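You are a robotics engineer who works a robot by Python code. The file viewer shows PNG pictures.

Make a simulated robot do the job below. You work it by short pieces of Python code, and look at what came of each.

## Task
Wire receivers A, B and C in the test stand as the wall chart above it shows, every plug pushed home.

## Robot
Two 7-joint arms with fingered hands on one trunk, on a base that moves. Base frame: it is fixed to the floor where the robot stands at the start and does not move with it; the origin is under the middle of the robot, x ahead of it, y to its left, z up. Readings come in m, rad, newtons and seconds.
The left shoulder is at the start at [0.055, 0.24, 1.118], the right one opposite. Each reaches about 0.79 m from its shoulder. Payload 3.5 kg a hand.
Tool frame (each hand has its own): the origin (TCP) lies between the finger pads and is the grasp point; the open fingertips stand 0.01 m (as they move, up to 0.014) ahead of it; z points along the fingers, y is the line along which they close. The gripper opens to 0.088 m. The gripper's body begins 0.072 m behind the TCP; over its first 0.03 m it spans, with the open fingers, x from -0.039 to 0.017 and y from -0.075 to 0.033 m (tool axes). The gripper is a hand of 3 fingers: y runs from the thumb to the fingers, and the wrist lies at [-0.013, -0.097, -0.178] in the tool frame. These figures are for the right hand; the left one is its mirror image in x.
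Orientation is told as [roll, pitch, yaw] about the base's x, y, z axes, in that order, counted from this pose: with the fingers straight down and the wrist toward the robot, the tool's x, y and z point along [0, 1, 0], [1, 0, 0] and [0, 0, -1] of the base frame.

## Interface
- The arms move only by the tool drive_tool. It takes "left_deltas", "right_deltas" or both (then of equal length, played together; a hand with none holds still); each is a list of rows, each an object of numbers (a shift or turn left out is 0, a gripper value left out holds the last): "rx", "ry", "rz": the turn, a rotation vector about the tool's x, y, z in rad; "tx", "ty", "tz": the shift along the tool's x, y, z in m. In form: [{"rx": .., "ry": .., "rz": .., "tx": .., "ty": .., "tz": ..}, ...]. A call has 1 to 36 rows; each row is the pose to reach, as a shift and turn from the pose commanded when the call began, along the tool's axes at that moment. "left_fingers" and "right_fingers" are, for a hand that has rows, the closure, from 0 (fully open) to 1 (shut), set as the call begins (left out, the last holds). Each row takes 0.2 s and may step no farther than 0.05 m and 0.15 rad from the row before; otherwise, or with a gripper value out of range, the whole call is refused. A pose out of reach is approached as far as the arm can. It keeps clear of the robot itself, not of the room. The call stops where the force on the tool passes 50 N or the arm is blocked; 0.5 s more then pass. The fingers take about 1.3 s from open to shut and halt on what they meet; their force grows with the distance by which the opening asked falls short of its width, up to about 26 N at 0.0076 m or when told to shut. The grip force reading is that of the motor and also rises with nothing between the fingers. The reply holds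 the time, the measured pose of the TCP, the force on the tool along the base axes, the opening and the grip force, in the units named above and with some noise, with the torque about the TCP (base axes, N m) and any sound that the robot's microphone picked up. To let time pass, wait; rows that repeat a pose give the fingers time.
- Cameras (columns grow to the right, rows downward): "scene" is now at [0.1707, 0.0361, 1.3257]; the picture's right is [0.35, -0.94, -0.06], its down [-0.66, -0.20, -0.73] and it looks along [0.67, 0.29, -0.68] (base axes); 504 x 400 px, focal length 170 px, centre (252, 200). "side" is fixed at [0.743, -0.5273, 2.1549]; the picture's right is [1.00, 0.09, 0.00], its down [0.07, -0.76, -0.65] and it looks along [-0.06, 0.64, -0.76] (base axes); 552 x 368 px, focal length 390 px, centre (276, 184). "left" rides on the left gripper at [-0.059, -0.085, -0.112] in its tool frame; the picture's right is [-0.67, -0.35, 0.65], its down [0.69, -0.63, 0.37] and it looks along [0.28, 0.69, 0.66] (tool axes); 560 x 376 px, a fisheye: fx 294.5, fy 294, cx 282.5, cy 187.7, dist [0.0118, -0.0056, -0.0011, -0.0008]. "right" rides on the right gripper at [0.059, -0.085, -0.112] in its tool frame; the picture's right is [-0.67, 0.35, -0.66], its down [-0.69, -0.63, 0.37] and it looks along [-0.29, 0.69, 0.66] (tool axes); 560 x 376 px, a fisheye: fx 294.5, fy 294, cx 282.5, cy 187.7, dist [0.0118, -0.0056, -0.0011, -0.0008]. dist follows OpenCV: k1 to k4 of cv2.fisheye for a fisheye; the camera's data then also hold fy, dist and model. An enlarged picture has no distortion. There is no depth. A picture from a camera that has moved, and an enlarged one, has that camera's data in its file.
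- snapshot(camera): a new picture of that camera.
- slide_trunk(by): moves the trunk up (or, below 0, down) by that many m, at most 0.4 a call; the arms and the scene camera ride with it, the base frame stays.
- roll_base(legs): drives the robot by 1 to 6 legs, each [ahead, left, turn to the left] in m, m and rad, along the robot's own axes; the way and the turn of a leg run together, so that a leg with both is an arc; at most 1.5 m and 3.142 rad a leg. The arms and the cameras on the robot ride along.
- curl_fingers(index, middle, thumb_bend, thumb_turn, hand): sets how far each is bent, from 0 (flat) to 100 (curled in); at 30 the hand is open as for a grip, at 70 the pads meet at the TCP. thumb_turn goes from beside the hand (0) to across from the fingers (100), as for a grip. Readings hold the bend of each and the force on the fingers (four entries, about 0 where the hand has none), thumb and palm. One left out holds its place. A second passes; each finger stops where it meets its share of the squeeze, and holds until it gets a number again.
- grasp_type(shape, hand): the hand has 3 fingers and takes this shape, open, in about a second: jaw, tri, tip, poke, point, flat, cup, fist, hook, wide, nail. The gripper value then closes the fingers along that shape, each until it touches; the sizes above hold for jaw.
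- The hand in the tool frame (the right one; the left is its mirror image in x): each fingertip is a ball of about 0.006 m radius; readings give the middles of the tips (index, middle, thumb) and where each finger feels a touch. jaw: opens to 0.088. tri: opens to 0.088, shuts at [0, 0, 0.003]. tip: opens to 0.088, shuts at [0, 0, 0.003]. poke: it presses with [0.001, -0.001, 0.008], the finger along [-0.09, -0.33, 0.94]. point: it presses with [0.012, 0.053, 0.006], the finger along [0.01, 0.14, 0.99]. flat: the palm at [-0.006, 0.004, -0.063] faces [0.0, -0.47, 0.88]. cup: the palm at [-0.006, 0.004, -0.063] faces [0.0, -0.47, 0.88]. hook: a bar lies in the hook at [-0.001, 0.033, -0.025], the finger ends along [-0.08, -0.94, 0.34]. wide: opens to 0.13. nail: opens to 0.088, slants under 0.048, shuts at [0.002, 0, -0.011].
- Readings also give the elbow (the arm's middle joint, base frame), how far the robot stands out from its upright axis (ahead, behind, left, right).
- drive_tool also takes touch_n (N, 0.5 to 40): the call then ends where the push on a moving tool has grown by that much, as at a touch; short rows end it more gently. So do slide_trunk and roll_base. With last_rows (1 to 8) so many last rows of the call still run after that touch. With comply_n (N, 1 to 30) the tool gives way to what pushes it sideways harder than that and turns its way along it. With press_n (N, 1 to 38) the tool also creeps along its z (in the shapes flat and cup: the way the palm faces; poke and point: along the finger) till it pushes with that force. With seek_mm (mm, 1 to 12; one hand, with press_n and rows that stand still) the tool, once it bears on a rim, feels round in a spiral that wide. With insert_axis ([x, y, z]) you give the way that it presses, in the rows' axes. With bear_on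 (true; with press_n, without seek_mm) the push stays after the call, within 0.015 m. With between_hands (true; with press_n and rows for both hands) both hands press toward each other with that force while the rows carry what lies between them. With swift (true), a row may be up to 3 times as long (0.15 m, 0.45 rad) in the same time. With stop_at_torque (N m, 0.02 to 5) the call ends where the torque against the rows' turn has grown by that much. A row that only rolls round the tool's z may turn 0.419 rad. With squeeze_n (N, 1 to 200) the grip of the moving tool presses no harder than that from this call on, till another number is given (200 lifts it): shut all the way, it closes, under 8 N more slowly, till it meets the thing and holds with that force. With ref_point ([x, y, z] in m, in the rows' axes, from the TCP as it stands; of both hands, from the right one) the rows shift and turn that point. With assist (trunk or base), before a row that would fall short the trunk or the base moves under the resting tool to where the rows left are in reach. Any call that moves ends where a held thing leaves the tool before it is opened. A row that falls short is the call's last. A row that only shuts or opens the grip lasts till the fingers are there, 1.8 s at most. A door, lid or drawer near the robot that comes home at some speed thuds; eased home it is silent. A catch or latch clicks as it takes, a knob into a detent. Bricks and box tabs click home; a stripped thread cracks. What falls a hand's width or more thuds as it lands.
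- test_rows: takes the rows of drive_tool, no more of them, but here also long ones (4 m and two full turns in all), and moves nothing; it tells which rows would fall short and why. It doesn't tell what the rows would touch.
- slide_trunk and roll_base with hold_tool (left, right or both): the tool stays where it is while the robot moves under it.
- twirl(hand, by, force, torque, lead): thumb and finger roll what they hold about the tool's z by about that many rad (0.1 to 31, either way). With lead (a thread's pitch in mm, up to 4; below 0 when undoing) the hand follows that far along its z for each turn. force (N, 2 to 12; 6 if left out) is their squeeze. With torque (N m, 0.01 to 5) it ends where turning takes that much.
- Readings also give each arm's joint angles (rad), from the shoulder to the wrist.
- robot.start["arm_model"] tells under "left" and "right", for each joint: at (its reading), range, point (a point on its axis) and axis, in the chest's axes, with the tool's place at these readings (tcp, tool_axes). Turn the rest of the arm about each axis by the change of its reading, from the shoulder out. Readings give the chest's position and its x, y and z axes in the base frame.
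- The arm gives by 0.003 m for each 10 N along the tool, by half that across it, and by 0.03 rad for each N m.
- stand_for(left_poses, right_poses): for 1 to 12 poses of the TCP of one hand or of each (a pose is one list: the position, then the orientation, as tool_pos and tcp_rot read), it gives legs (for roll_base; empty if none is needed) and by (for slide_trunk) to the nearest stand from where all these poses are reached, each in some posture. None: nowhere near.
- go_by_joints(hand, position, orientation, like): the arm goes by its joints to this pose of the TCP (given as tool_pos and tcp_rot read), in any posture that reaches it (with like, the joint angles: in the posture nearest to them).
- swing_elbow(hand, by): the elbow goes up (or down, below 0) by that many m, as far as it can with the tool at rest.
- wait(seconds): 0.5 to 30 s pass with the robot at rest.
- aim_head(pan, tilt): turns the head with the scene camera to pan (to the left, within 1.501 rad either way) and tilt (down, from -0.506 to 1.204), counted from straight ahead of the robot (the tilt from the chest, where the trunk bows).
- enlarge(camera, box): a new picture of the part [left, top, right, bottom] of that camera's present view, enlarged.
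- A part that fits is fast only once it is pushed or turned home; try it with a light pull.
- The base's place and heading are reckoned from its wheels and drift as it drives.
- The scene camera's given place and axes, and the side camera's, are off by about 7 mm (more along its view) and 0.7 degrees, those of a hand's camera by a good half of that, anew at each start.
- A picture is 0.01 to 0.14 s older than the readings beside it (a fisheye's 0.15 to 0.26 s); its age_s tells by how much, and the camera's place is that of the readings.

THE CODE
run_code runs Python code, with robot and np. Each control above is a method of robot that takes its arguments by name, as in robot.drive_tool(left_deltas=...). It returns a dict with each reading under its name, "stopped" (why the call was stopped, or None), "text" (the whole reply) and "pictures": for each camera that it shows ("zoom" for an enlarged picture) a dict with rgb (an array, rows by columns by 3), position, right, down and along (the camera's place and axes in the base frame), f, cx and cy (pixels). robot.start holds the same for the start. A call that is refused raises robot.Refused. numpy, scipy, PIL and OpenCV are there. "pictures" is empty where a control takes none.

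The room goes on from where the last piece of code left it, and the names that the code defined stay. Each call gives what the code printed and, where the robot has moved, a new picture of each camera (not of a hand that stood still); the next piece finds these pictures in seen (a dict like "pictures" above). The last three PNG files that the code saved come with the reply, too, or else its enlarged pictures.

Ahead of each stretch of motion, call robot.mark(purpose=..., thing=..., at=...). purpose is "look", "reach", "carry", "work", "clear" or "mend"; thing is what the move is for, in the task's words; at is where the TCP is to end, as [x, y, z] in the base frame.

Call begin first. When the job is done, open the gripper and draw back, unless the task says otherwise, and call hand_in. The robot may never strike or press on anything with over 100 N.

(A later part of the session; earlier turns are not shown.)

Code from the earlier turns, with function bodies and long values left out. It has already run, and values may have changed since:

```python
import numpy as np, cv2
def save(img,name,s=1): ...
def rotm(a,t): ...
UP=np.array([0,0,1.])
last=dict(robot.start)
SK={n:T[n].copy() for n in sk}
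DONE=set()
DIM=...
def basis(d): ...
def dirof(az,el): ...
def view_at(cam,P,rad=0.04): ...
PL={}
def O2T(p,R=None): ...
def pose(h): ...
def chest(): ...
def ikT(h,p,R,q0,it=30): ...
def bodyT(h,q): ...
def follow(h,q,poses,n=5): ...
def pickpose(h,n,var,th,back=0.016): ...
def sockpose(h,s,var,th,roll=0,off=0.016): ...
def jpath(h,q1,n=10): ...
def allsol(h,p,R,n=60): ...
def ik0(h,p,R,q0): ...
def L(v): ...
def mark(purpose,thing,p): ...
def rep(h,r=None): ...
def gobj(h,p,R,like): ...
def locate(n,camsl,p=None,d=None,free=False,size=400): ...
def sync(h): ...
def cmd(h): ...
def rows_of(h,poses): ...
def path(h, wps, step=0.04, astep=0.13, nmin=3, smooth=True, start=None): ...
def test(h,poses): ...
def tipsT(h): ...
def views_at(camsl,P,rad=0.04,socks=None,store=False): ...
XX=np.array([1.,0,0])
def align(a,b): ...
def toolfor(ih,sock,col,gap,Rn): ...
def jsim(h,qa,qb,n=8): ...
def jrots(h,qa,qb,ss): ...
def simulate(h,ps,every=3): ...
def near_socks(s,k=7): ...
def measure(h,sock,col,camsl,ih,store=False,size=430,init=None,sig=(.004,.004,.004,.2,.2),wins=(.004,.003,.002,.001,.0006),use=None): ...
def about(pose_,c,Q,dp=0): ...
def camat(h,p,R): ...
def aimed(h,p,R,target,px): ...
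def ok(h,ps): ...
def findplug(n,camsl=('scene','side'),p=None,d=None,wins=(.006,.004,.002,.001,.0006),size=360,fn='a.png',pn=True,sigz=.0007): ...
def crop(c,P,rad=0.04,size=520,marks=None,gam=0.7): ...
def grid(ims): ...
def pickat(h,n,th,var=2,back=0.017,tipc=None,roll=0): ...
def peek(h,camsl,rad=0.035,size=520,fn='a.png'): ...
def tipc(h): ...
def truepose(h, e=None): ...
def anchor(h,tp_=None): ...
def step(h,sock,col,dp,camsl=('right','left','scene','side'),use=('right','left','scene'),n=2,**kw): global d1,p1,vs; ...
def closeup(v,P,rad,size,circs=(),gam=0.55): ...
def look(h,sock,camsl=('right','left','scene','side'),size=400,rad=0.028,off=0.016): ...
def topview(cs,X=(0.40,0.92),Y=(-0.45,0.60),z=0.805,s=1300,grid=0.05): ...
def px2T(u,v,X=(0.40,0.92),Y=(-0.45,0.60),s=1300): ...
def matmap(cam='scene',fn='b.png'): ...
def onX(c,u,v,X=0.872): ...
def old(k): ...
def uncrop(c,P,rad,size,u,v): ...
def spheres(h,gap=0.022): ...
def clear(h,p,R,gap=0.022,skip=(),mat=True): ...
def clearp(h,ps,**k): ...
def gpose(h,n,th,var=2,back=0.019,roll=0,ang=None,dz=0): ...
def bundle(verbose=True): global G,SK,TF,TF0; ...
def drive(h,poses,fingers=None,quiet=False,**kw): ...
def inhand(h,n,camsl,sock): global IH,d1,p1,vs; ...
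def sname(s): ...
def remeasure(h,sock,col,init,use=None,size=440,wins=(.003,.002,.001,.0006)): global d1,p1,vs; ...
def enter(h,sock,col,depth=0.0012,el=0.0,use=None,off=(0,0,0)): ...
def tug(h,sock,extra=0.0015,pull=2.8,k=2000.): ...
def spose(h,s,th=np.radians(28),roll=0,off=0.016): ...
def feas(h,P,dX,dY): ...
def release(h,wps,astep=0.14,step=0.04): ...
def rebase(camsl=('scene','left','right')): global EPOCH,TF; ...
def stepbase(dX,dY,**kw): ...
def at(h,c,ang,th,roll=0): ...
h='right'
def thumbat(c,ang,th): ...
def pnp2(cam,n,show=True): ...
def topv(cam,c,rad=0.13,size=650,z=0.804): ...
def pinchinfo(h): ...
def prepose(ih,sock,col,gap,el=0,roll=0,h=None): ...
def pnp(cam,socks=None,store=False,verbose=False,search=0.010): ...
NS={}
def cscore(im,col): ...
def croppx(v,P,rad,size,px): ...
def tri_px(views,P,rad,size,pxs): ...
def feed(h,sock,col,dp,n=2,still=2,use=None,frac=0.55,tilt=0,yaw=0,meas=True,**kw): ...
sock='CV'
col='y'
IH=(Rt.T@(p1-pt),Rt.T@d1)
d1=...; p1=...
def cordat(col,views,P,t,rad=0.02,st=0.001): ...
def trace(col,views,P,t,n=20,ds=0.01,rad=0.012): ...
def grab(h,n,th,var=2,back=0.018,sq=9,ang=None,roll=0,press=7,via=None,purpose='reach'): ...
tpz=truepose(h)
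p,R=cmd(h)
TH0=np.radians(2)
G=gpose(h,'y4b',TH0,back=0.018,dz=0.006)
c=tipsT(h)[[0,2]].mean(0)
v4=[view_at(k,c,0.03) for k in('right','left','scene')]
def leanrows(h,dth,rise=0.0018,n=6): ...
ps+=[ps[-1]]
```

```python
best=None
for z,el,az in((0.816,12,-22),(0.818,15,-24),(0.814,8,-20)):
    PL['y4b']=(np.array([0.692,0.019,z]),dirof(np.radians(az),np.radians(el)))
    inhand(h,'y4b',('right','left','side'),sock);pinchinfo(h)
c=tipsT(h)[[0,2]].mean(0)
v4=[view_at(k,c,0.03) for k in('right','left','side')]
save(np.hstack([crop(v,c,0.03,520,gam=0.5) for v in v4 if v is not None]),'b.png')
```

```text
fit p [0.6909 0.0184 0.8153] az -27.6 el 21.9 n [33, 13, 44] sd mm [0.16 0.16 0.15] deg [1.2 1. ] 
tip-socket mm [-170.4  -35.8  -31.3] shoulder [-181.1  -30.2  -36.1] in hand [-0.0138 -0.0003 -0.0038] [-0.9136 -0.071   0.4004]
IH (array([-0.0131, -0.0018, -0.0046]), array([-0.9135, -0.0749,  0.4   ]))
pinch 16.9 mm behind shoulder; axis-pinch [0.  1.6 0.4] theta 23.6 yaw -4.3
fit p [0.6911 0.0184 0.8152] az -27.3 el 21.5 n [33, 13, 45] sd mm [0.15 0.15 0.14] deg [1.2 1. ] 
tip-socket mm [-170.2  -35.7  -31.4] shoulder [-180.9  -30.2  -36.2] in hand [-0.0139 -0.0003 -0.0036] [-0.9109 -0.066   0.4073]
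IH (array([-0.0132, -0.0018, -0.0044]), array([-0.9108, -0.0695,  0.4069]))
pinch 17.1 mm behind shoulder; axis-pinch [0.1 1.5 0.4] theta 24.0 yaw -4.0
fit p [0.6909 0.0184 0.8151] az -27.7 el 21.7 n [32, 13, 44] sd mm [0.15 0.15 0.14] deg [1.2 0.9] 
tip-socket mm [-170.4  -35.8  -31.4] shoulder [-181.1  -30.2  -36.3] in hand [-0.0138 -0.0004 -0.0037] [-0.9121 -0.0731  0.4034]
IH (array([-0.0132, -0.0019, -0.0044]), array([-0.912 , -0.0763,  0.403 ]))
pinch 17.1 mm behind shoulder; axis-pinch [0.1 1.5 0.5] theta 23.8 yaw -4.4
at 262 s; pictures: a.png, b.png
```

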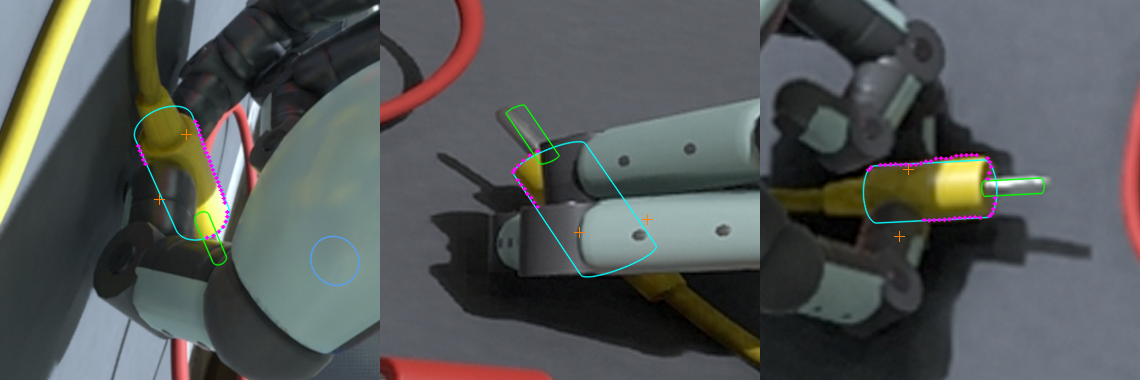

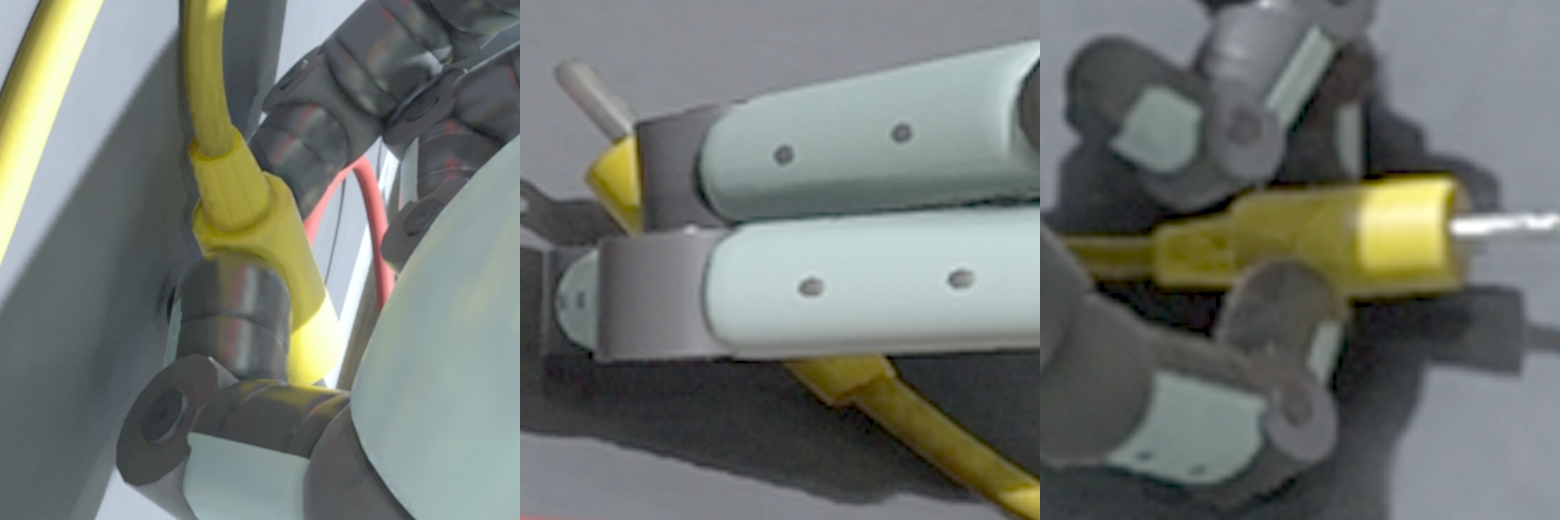

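```python
p,R=cmd(h);c=p+R@tipc(h);d=R@IH[1];d[2]=0;d/=np.linalg.norm(d);ax=np.cross(d,UP)
Pq=about((p,R),c,rotm(ax,np.radians(-12)),UP*0.012)
ps=path(h,[Pq],step=0.006,astep=0.08);ps+=[ps[-1]]*2
mark('carry','yellow lead plug to '+sname(sock),prepose(IH,sock,col,0.005)[0])
r=drive(h,ps,fingers=1.0,squeeze_n=9);t=np.array(last[h+'_fingertips']);print(t[[0,2]],last.get(h+'_touch'),np.linalg.norm(t[0]-t[2]))
p,R=pose(h);PL['y4b']=(p+R@IH[0],R@IH[1]);inhand(h,'y4b',('right','left','side','scene'),sock);pinchinfo(h)
c=tipsT(h)[[0,2]].mean(0)
v4=[view_at(k,c,0.03) for k in('right','left','side')]
save(np.hstack([crop(v,c,0.03,520,gam=0.5) for v in v4 if v is not None]),'b.png')
```

```text
t 263.8 right p [0.6852 0.0223 0.8131] F [ 0.3 -0.   0.7] w 0.0041 g 9.1 ff [7.6, 0.0, 0.0, 0.0, 7.6, 0.1] q [ 0.96  1.54 -0.98  2.3   0.86 -0.69  0.28] stop: None
[[ 0.0025  0.0072 -0.0101]
 [ 0.0022 -0.0104 -0.0119]] [[0.0027, 0.0032, -0.0096], None, [0.0017, -0.007, -0.0113]] 0.017694349380522584
fit p [0.693  0.0166 0.8236] az -26.0 el 9.7 n [35, 16, 44, 0] sd mm [0.13 0.17 0.14] deg [0.7 0.6] 
tip-socket mm [-167.5  -37.6  -25.6] shoulder [-179.   -32.   -27.8] in hand [-0.0137 -0.0017 -0.0036] [-0.9123 -0.0438  0.4071]
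IH (array([-0.0131, -0.0016, -0.004 ]), array([-0.9117, -0.0463,  0.4083]))
pinch 16.9 mm behind shoulder; axis-pinch [0.  0.7 0.1] theta 24.1 yaw -2.7
at 264 s; pictures: scene, right, side, a.png, b.png
```

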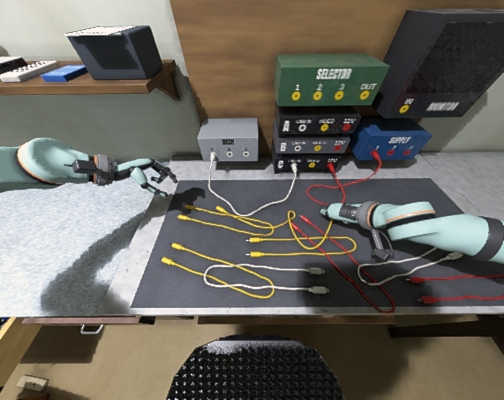

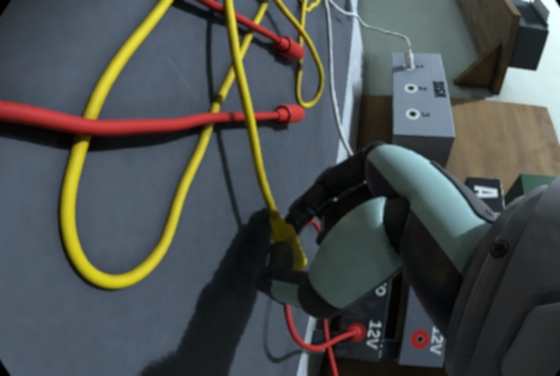

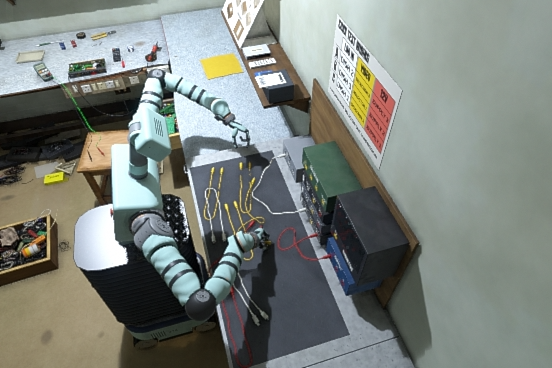

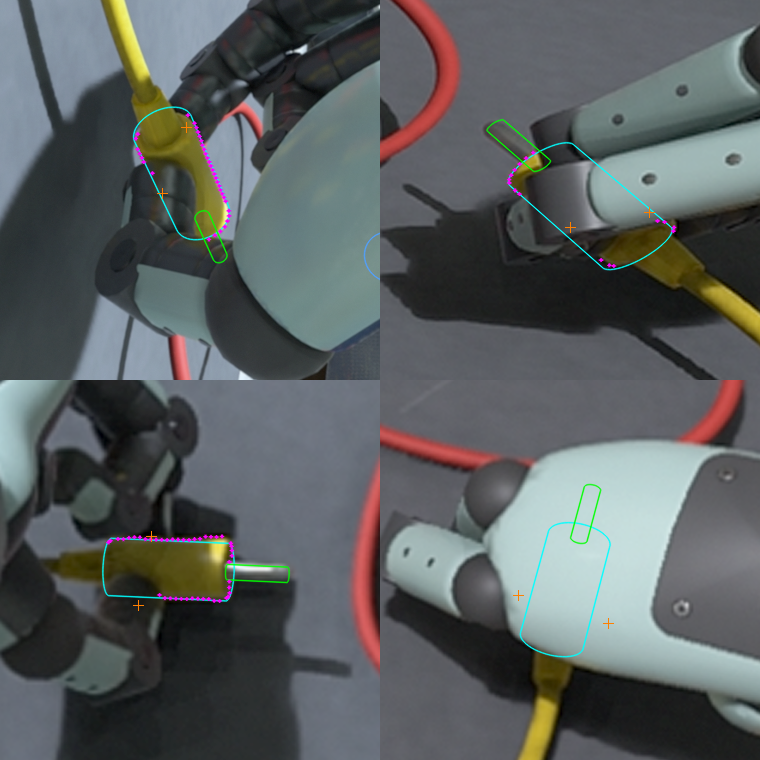

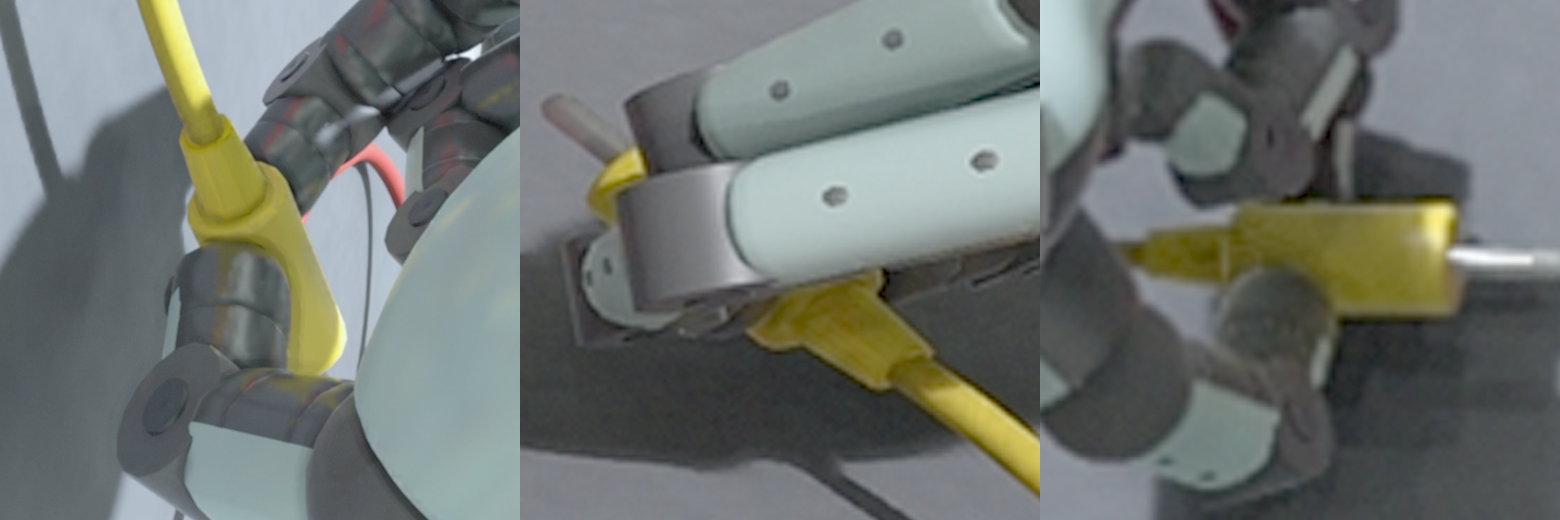

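```python
anchor(h)
pre=prepose(IH,sock,col,0.005,el=0)
ps=path(h,[at(h,[0.735,0.04,0.862],np.radians(-10),np.radians(30)),(pre[0]+[-0.025,0,0.003],pre[1]),pre],step=0.03,astep=0.12);ps+=[ps[-1]]*2
clearp(h,ps,gap=0.01);assert ok(h,ps);print(len(ps))
r=drive(h,ps);t=np.array(last[h+'_fingertips']);print(t[[0,2]],np.linalg.norm(t[0]-t[2]))
p1,d1,vs=measure(h,sock,col,[h,'left','scene','side'],IH,use=[h,'left','scene']);print(NS)
```

```text
clearance 15.4 mm idxPIP-CL row 7/10
10
t 266.3 right p [0.8433 0.0512 0.8405] F [-1.  -0.5 -0.6] w 0.0043 g 9.1 ff [7.6, 0.0, 0.0, 0.0, 7.5, 0.0] q [ 1.42  1.08 -1.09  1.31  2.3  -1.08 -1.13] stop: None
[[ 0.0025  0.0072 -0.0101]
 [ 0.0022 -0.0104 -0.0119]] 0.017694349380522584
fit p [0.8541 0.0503 0.8504] az 2.6 el -0.4 n [35, 20, 34] sd mm [0.11 0.14 0.13] deg [0.5 0.5] 
tip-socket mm [-4.9  2.3 -1.1] shoulder [-17.9   1.7  -1. ] in hand [-0.0138 -0.0014 -0.0047] [-0.9097 -0.0006  0.4153]
{'right': 2, 'left': 9, 'scene': 12, 'side': 3}
at 266 s; pictures: scene, right, side, a.png
```

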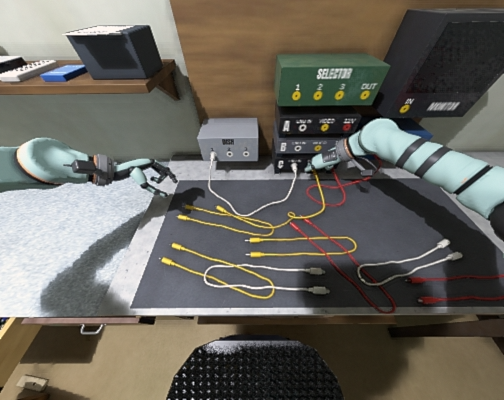

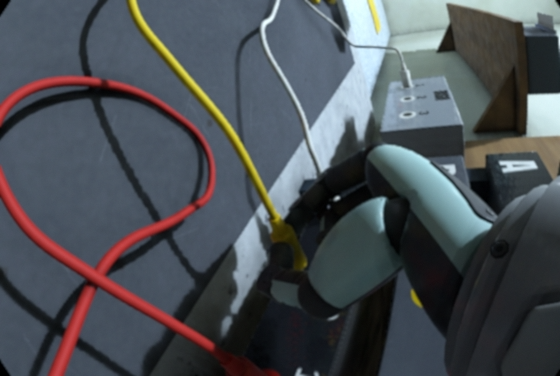

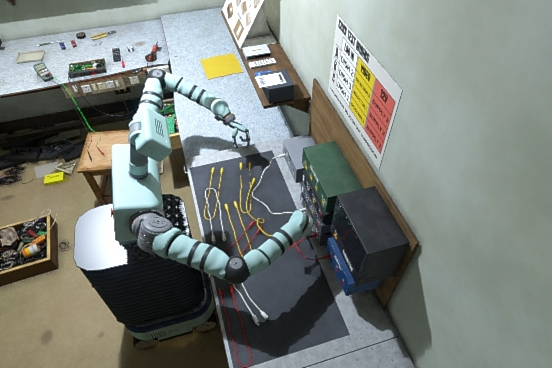

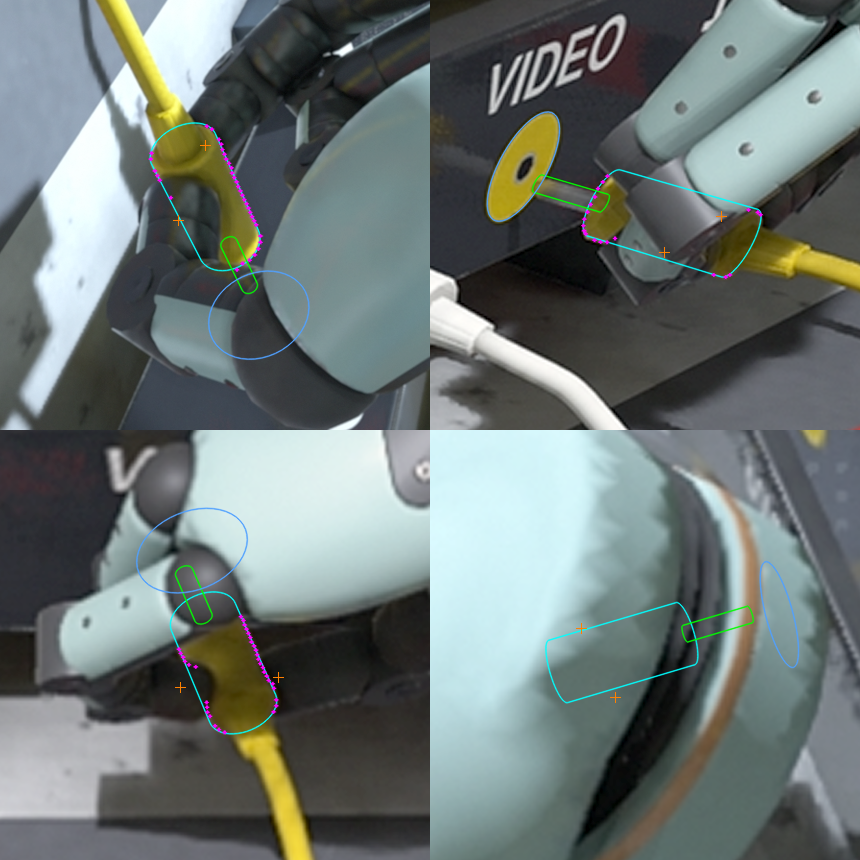

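```python
enter(h,sock,col,depth=0.0015,off=(0,0,0.0003));print(NS)
```

```text
clearance 9.0 mm midPIP-rec row 0/1
t 267.9 right p [0.8499 0.0498 0.8414] F [-1.3  1.  -0.5] w 0.0043 g 9.6 ff [7.5, 0.0, 0.1, 0.0, 7.8, 0.0] q [ 1.43  1.08 -1.1   1.31  2.26 -1.05 -1.08] stop: None
[[0.0025, 0.0072, -0.0101], [-0.0078, -0.0023, -0.0485], [0.0022, -0.0104, -0.0119]] [[0.0029, 0.0034, -0.0098], None, [0.0021, -0.0079, -0.0106]]
fit p [0.8607 0.0487 0.8513] az -0.3 el 0.9 n [33, 21, 41] sd mm [0.12 0.12 0.13] deg [0.5 0.5] 
tip-socket mm [ 1.7 -0.   0.1] shoulder [-11.3   0.1  -0.1] in hand [-0.0139 -0.0011 -0.0045] [-0.9174 -0.0045  0.3979]
{'right': 2, 'left': 9, 'scene': 12, 'side': 4}
at 268 s; pictures: scene, right, side, a.png
```

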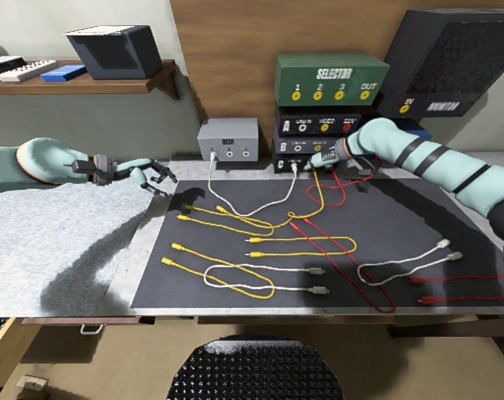

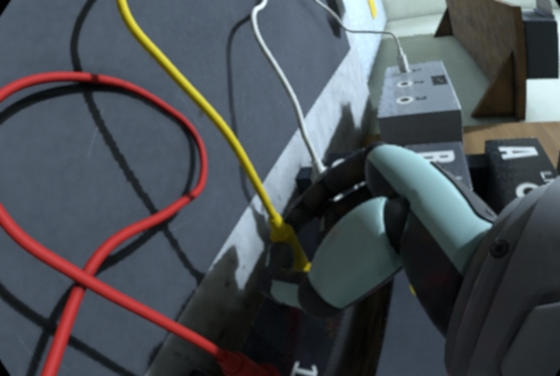

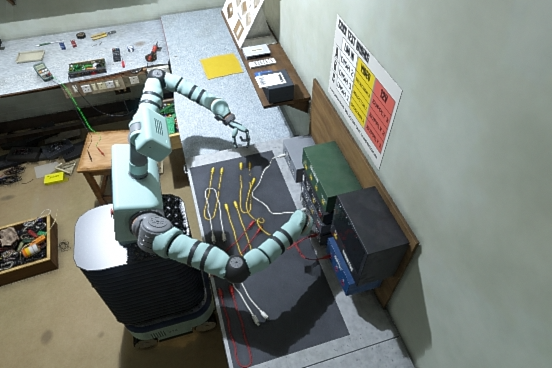

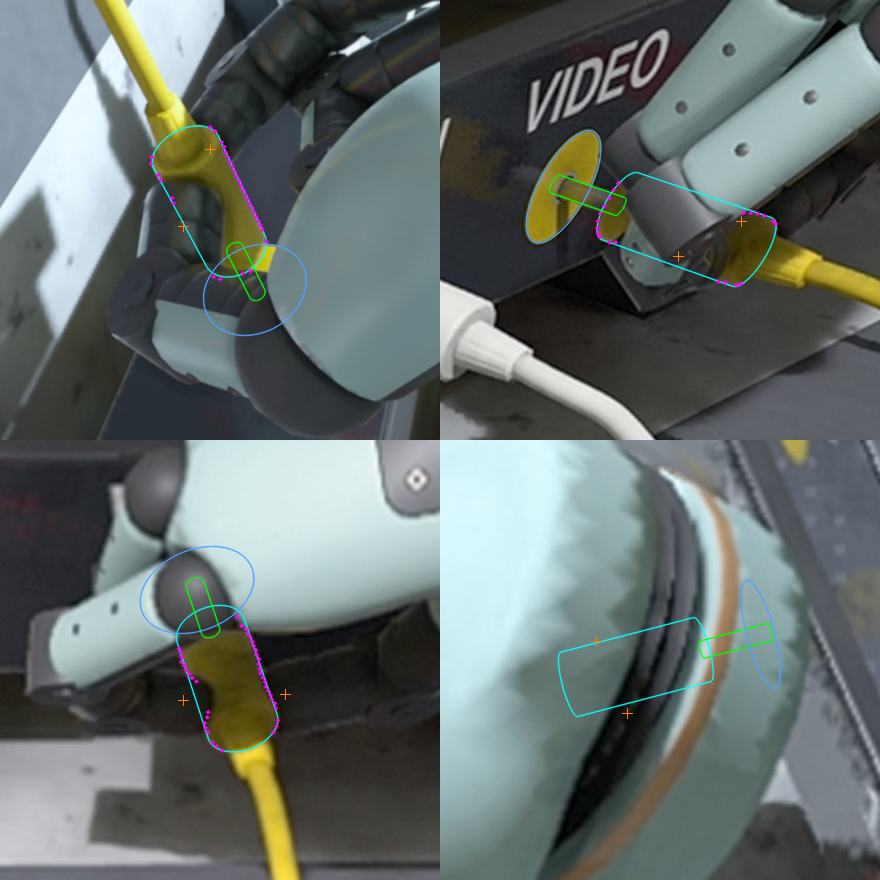

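```python
r=feed(h,sock,col,[0.0075,0,0.0],n=4,tilt=2,fingers=1.0,squeeze_n=13,frac=0.7)
```

```text
clear (np.float64(0.008751622031889845), 'midPIP', 'rec')
t 269.2 right p [0.8551 0.0498 0.8418] F [-5.7  0.7 -1.8] w 0.0041 g 13.1 ff [14.7, 0.0, 0.0, 0.0, 13.6, 0.0] q [ 1.43  1.07 -1.09  1.3   2.24 -1.02 -1.11] stop: None
[[0.0024, 0.0061, -0.0095], [-0.0078, -0.0023, -0.0485], [0.0035, -0.0118, -0.0117]] [[0.0026, 0.0034, -0.0088], None, [0.0019, -0.0081, -0.01]]
fit p [0.8661 0.0487 0.8517] az 0.1 el -0.3 n [30, 14, 38] sd mm [0.16 0.17 0.18] deg [0.5 0.5] 
tip-socket mm [7.1 0.1 0.2] shoulder [-5.9  0.1  0.3] in hand [-0.0142 -0.0011 -0.004 ] [-0.8942  0.0017  0.4476]
at 269 s; pictures: scene, right, side, a.png
```

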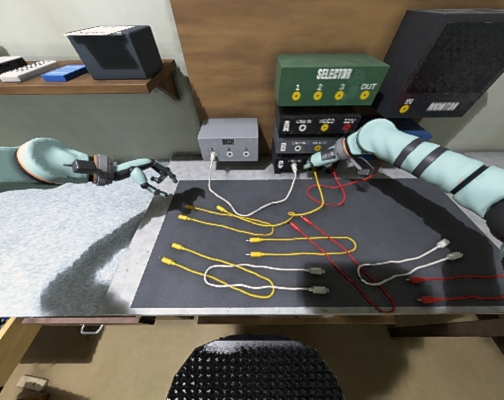

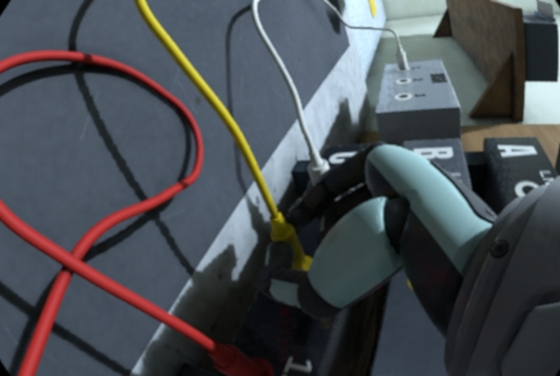

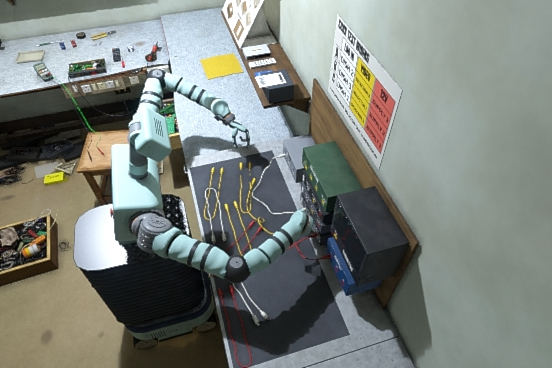

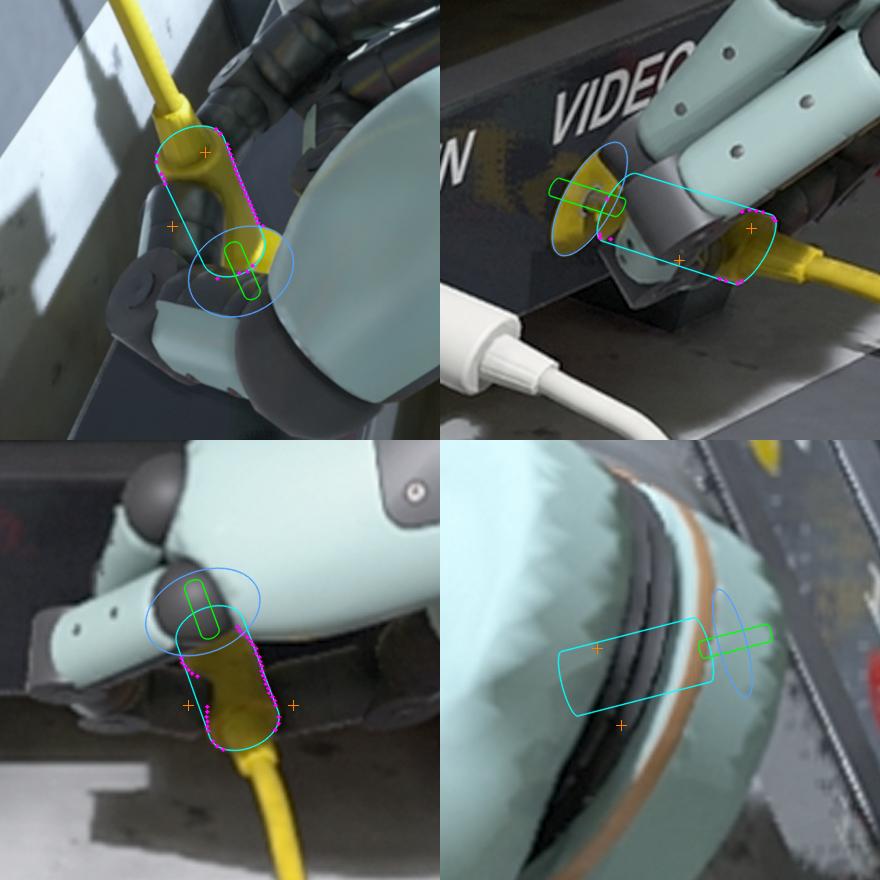

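```python
r=feed(h,sock,col,[0.0085,0,-0.0004],n=4,tilt=1,fingers=1.0,squeeze_n=18,frac=0.7)
```

```text
clear (np.float64(0.0006327003685197077), 'midPIP', 'rec')
t 270.5 right p [0.863  0.0502 0.8424] F [-9.   1.7 -2.5] w 0.0041 g 17.8 ff [19.9, 0.1, 0.1, 0.1, 17.9, 0.0] q [ 1.42  1.04 -1.08  1.26  2.23 -1.02 -1.14] stop: None
  >> heard: snap
[[0.0036, 0.0063, -0.011], [-0.0078, -0.0023, -0.0485], [0.0042, -0.0095, -0.0116]] [[0.0018, 0.0036, -0.0084], None, [0.0034, -0.0067, -0.0113]]
fit p [0.8722 0.0484 0.852 ] az -1.5 el 1.5 n [29, 12, 36] sd mm [0.2  0.19 0.24] deg [0.6 0.7] 
tip-socket mm [13.2 -0.5  1. ] shoulder [ 0.2 -0.2  0.6] in hand [-0.0127 -0.0019 -0.0042] [-0.8973 -0.0296  0.4404]
at 271 s; pictures: scene, right, side, a.png
```

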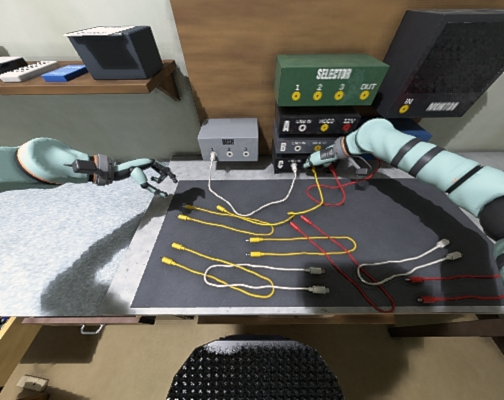

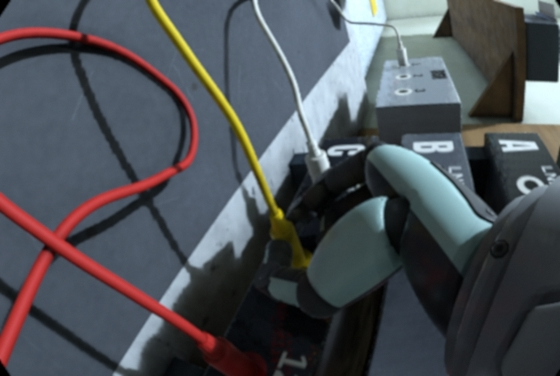

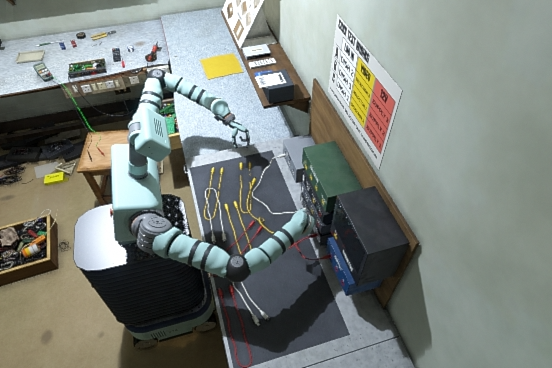

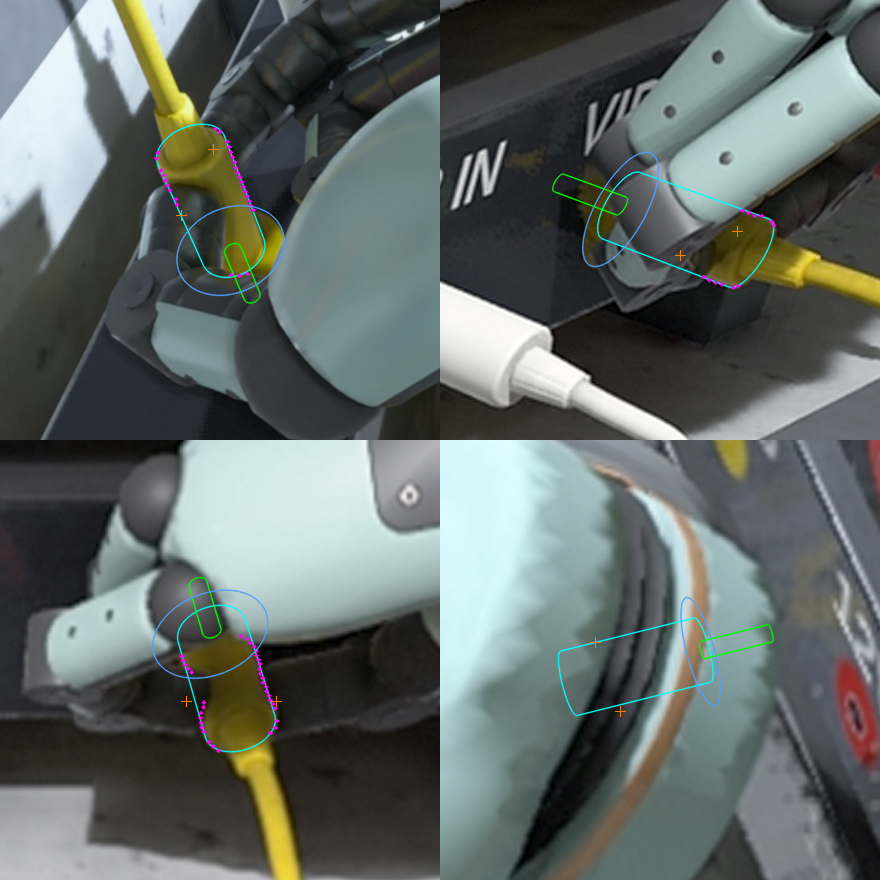

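```python
F=tug(h,sock,extra=0,k=2100.);print(F)
remeasure(h,sock,col,(SK[sock],XX),size=300)
DONE.add('CV')
im=matmap('scene')
```

```text
t 271.4 right p [0.8621 0.0497 0.8422] F [ 2.8  1.4 -1.7] w 0.0029 g 18.0 ff [16.9, 0.0, 0.0, 0.0, 17.0, 0.1] q [ 1.42  1.06 -1.08  1.29  2.22 -1.01 -1.13] stop: None
2.790178092646251
fit p [0.8734 0.0502 0.8539] az 4.6 el 7.0 n [26, 15, 27] sd mm [0.19 0.19 0.2 ] deg [0.6 0.6] 
tip-socket mm [14.3  2.7  4.1] shoulder [1.4 1.6 2.5] in hand [-0.0154  0.0005 -0.0052] [-0.935   0.0764  0.3464]
at 271 s; pictures: scene, side, a.png, b.png
```

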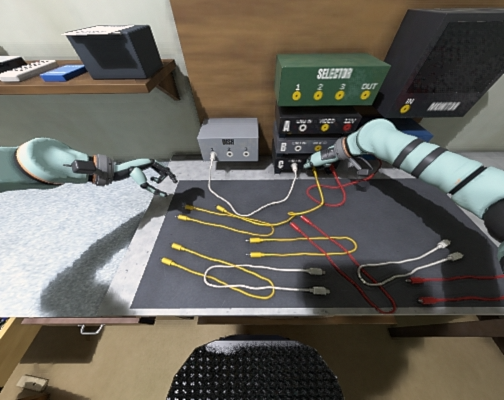

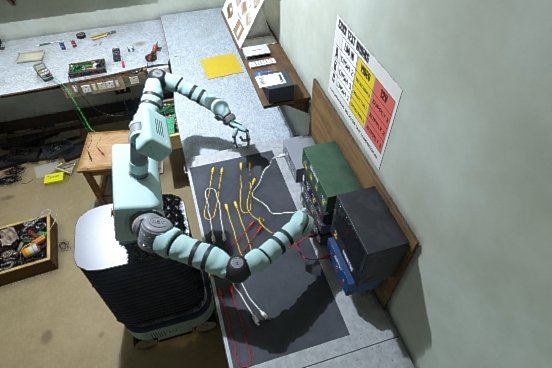

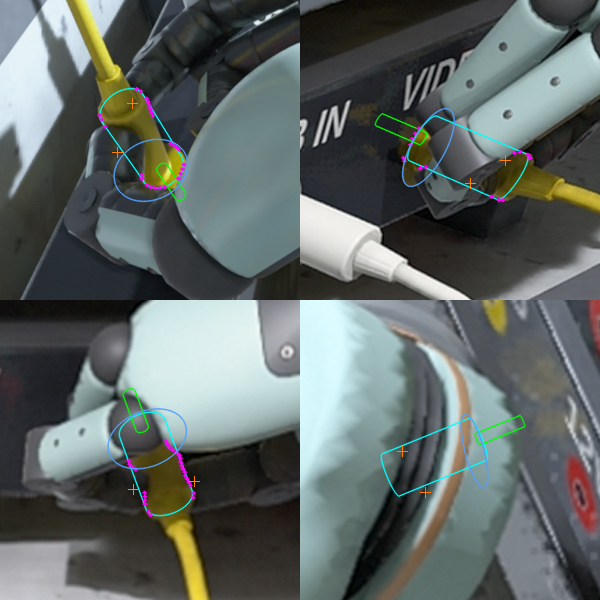

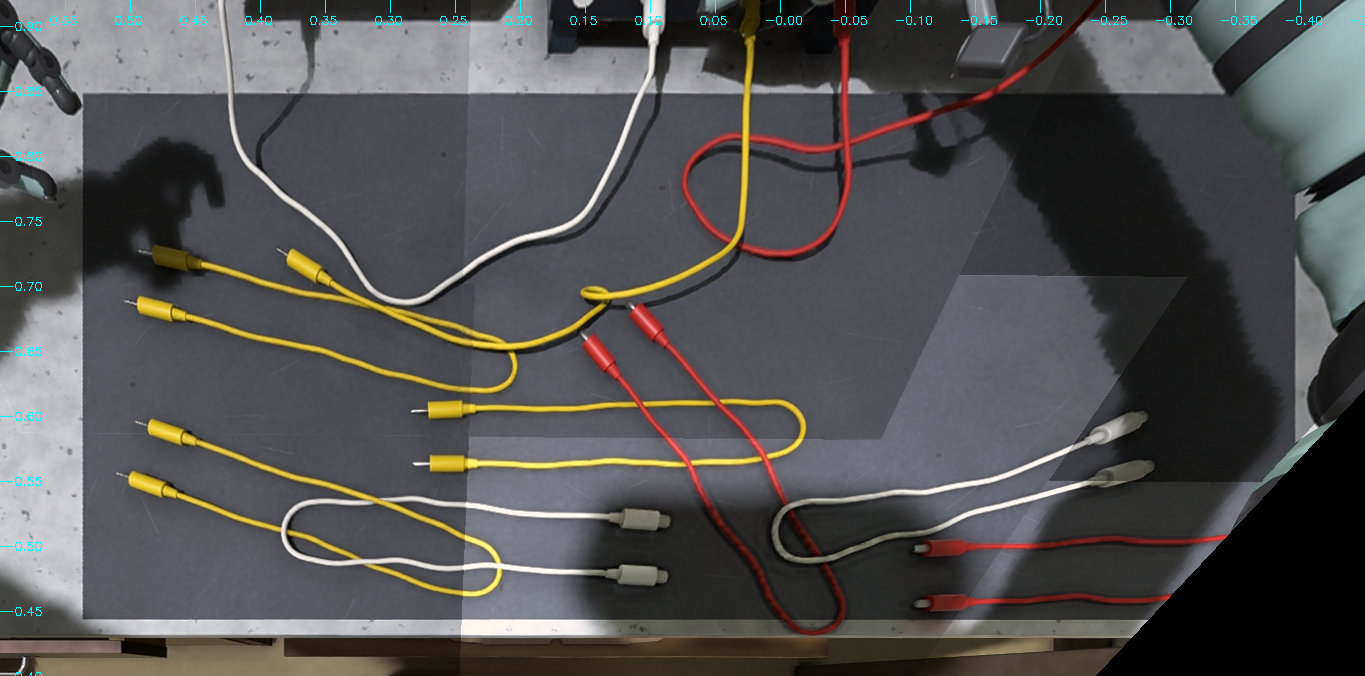

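```python
for n in('r1a','r1b','w3a','w3b','y2a','y2b','w1a','w1b'): findplug(n,('scene','side'),fn=None)
findplug('y4a',('scene','side'),p=[0.722,0.377],d=dirof(np.radians(55),0),fn=None)
q0=[1.4,1.0,-1.1,1.3,2.2,-1.0,-1.1]
for s in('BP','P2','P3','MI','D3','AP','SO'):
  for roll in(0,-12,-24):
    P=spose(h,s,np.radians(27),np.radians(roll),off=0.015);q,e,m=ik0(h,*P,q0);print(s,roll,np.round(q,2),round(e,4),round(m,2),clear(h,*P,gap=0.01))
```

```text
fit p [0.6569 0.1483 0.8073] az 39.6 el 0.1 n [56, 56] sd mm [0.1  0.11 0.15] deg [0.5 0.5] 
fit p [0.6802 0.1126 0.8077] az 42.1 el 0.0 n [56, 56] sd mm [0.11 0.11 0.15] deg [0.5 0.5] 
fit p [ 0.5578 -0.2697  0.8091] az -74.7 el -0.1 n [56, 50] sd mm [0.09 0.14 0.17] deg [0.3 0.5] 
fit p [ 0.5941 -0.2652  0.8094] az -65.7 el -0.3 n [55, 45] sd mm [0.1  0.16 0.21] deg [0.3 0.5] 
fit p [0.5624 0.2694 0.808 ] az 90.6 el -0.1 n [56, 56] sd mm [0.1  0.1  0.19] deg [0.4 0.5] 
fit p [0.6031 0.2707 0.8079] az 92.7 el 0.1 n [54, 56] sd mm [0.11 0.11 0.21] deg [0.4 0.5] 
fit p [0.4764 0.0985 0.8085] az -93.7 el 0.1 n [58, 50] sd mm [0.11 0.11 0.26] deg [0.4 0.5] 
fit p [0.5188 0.0967 0.8084] az -94.3 el 0.0 n [58, 50] sd mm [0.11 0.11 0.22] deg [0.4 0.5] 
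fit p [0.72   0.3754 0.808 ] az 58.2 el 0.0 n [56, 56] sd mm [0.11 0.12 0.15] deg [0.4 0.5] 
BP 0 [ 1.49  1.15 -1.02  1.17  2.41 -1.26 -1.16] 0.0 0.45 (np.float64(0.003580256943217737), 'midPIP', 'rec')
BP -12 [ 1.6   1.15 -1.14  1.22  2.25 -1.3  -1.04] 0.0 0.61 (np.float64(0.003580256943217737), 'midPIP', 'rec')
BP -24 [ 1.71  1.12 -1.27  1.26  2.11 -1.35 -0.93] 0.0 0.75 (np.float64(0.003580256943217737), 'midPIP', 'rec')
P2 0 [ 1.62  0.95 -1.01  0.08  2.77 -1.91 -1.64] 0.0081 0.04 (np.float64(0.003580256943217737), 'midPIP', 'sup')
P2 -12 [ 1.52  1.13 -1.    0.58  2.5  -1.64 -1.54] 0.0 0.37 (np.float64(0.0002731888321684025), 'idxPIP', 'P1')
P2 -24 [ 1.53  1.2  -1.09  0.82  2.29 -1.51 -1.45] 0.0 0.57 (np.float64(-0.0007430409399065349), 'idxPIP', 'P1')
P3 0 [ 1.6   0.99 -1.06  0.03  2.86 -2.02 -1.65] 0.0557 0.0 (np.float64(0.003580256943217737), 'midPIP', 'sup')
P3 -12 [ 1.65  0.96 -1.    0.03  2.54 -1.88 -1.75] 0.0287 0.0 (np.float64(0.003580256943217737), 'midPIP', 'sup')
P3 -24 [ 1.6   1.06 -1.05  0.35  2.34 -1.66 -1.7 ] 0.0 0.31 (np.float64(0.003580256943217737), 'midPIP', 'sup')
MI 0 [ 1.82  1.07 -1.    0.38  2.72 -1.98 -1.25] 0.0 0.14 (np.float64(0.003580256943217737), 'midPIP', 'mon')
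MI -12 [ 1.83  1.14 -1.06  0.62  2.54 -1.87 -1.22] 0.0 0.32 (np.float64(0.003580256943217737), 'midPIP', 'mon')
MI -24 [ 1.86  1.17 -1.14  0.78  2.38 -1.82 -1.17] 0.0 0.48 (np.float64(0.003580256943217737), 'midPIP', 'mon')
D3 0 [ 1.76  0.6  -1.28  1.13  1.95 -0.93 -0.65] 0.0 0.91 (np.float64(0.003580256943217737), 'midPIP', 'dish')
D3 -12 [ 1.86  0.52 -1.36  1.04  1.95 -1.1  -0.57] 0.0 0.92 (np.float64(0.003580256943217737), 'midPIP', 'dish')
D3 -24 [ 1.94  0.41 -1.44  0.91  1.97 -1.27 -0.53] 0.0 0.81 (np.float64(0.003580256943217737), 'midPIP', 'dish')
AP 0 [ 1.64  1.17 -1.02  1.12  2.48 -1.41 -1.05] 0.0 0.38 (np.float64(0.003580256943217737), 'midPIP', 'rec')
AP -12 [ 1.74  1.15 -1.14  1.16  2.34 -1.46 -0.97] 0.0 0.52 (np.float64(0.003580256943217737), 'midPIP', 'rec')
AP -24 [ 1.84  1.12 -1.26  1.19  2.22 -1.52 -0.89] 0.0 0.64 (np.float64(0.003580256943217737), 'midPIP', 'rec')
SO 0 [ 1.83  1.13 -1.03  0.93  2.58 -1.66 -0.96] 0.0 0.28 (np.float64(0.003580256943217737), 'midPIP', 'sel')
SO -12 [ 1.92  1.11 -1.13  0.96  2.47 -1.71 -0.91] 0.0 0.39 (np.float64(0.003580256943217737), 'midPIP', 'sel')
SO -24 [ 2.    1.07 -1.24  0.99  2.36 -1.76 -0.87] 0.0 0.5 (np.float64(0.003580256943217737), 'midPIP', 'sel')
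at 271 s; pictures: 8226_zoom.png, 8227_zoom.png, 8228_zoom.png
```

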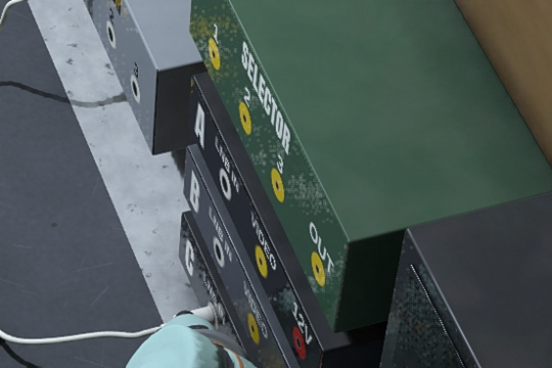

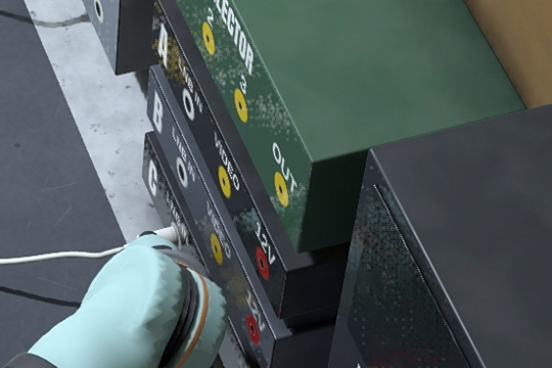

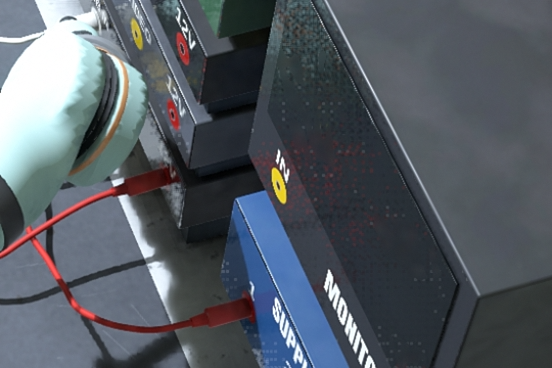

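```python
TH=np.radians(37);ANG=np.radians(-69)
G=gpose(h,'w3a',TH,back=0.019,ang=ANG);pp,dd=PL['w3a']
hov=(G[0]+[0,0,0.018]-0.012*dd,G[1])
ps=release(h,[at(h,[0.76,0.0,0.915],np.radians(-15),np.radians(32)),at(h,[0.60,-0.19,0.885],np.radians(-62),TH),hov],step=0.045)+[hov]*2
print(len(ps));clearp(h,ps[2:],gap=0.022,skip=('CV',));print(ok(h,ps));simulate(h,ps+[G],3)
def plugclear(h,P,n,gap):
    nm,C,r=spheres(h,gap);W=C@P[1].T+P[0];pp,dd=PL[n];s=(pp-W)@dd;rad=np.linalg.norm(W-pp+np.outer(s,dd),axis=1);m=DIM[n[0]]
    d=np.hypot(np.maximum(0,rad-m['R']),np.maximum(0,np.maximum(-s,s-m['L'])))-r;i=d.argmin();return round(d[i]*1000,1),nm[i],round(s[i]*1000),round(rad[i]*1000)
for g in(0.022,0.019): print(plugclear(h,G,'w3b',g),plugclear(h,hov,'w3b',g))
```

```text
17
clearance 15.7 mm midPIP-rec row 0/15
True
    [0.861 0.049 0.844] [ 1.42  1.05 -1.08  1.27  2.22 -1.02 -1.13] 0.0 [ 0.53 -0.16  1.02]
    [0.825 0.035 0.883] [ 1.45  1.24 -1.1   1.55  2.13 -0.93 -0.93] 0.0 [ 0.5  -0.2   1.05]
    [ 0.735 -0.04   0.901] [ 1.4   1.7  -1.18  2.09  1.59 -0.66 -0.27] 0.0 [ 0.39 -0.26  1.11]
    [ 0.658 -0.132  0.887] [ 1.24  2.04 -1.24  2.34  1.01 -0.61  0.42] 0.0 [ 0.3  -0.26  1.15]
    [ 0.584 -0.216  0.854] [ 1.24  2.25 -1.55  2.44  0.46 -0.63  1.  ] 0.0 [ 0.24 -0.25  1.18]
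    [ 0.553 -0.247  0.817] [ 1.29  2.26 -1.8   2.4   0.14 -0.63  1.24] 0.0 [ 0.23 -0.25  1.17]
    [ 0.556 -0.259  0.799] [ 1.32  2.21 -1.88  2.33  0.03 -0.62  1.32] 0.0 [ 0.24 -0.25  1.16]
min margin 0.08
(np.float64(-0.5), 'idxDIP', 32, 5) (np.float64(15.5), 'idxDIP', 44, 20)
(np.float64(-0.4), 'idxDIP', 32, 6) (np.float64(15.7), 'idxDIP', 44, 20)
at 271 s; pictures: scene, side
```

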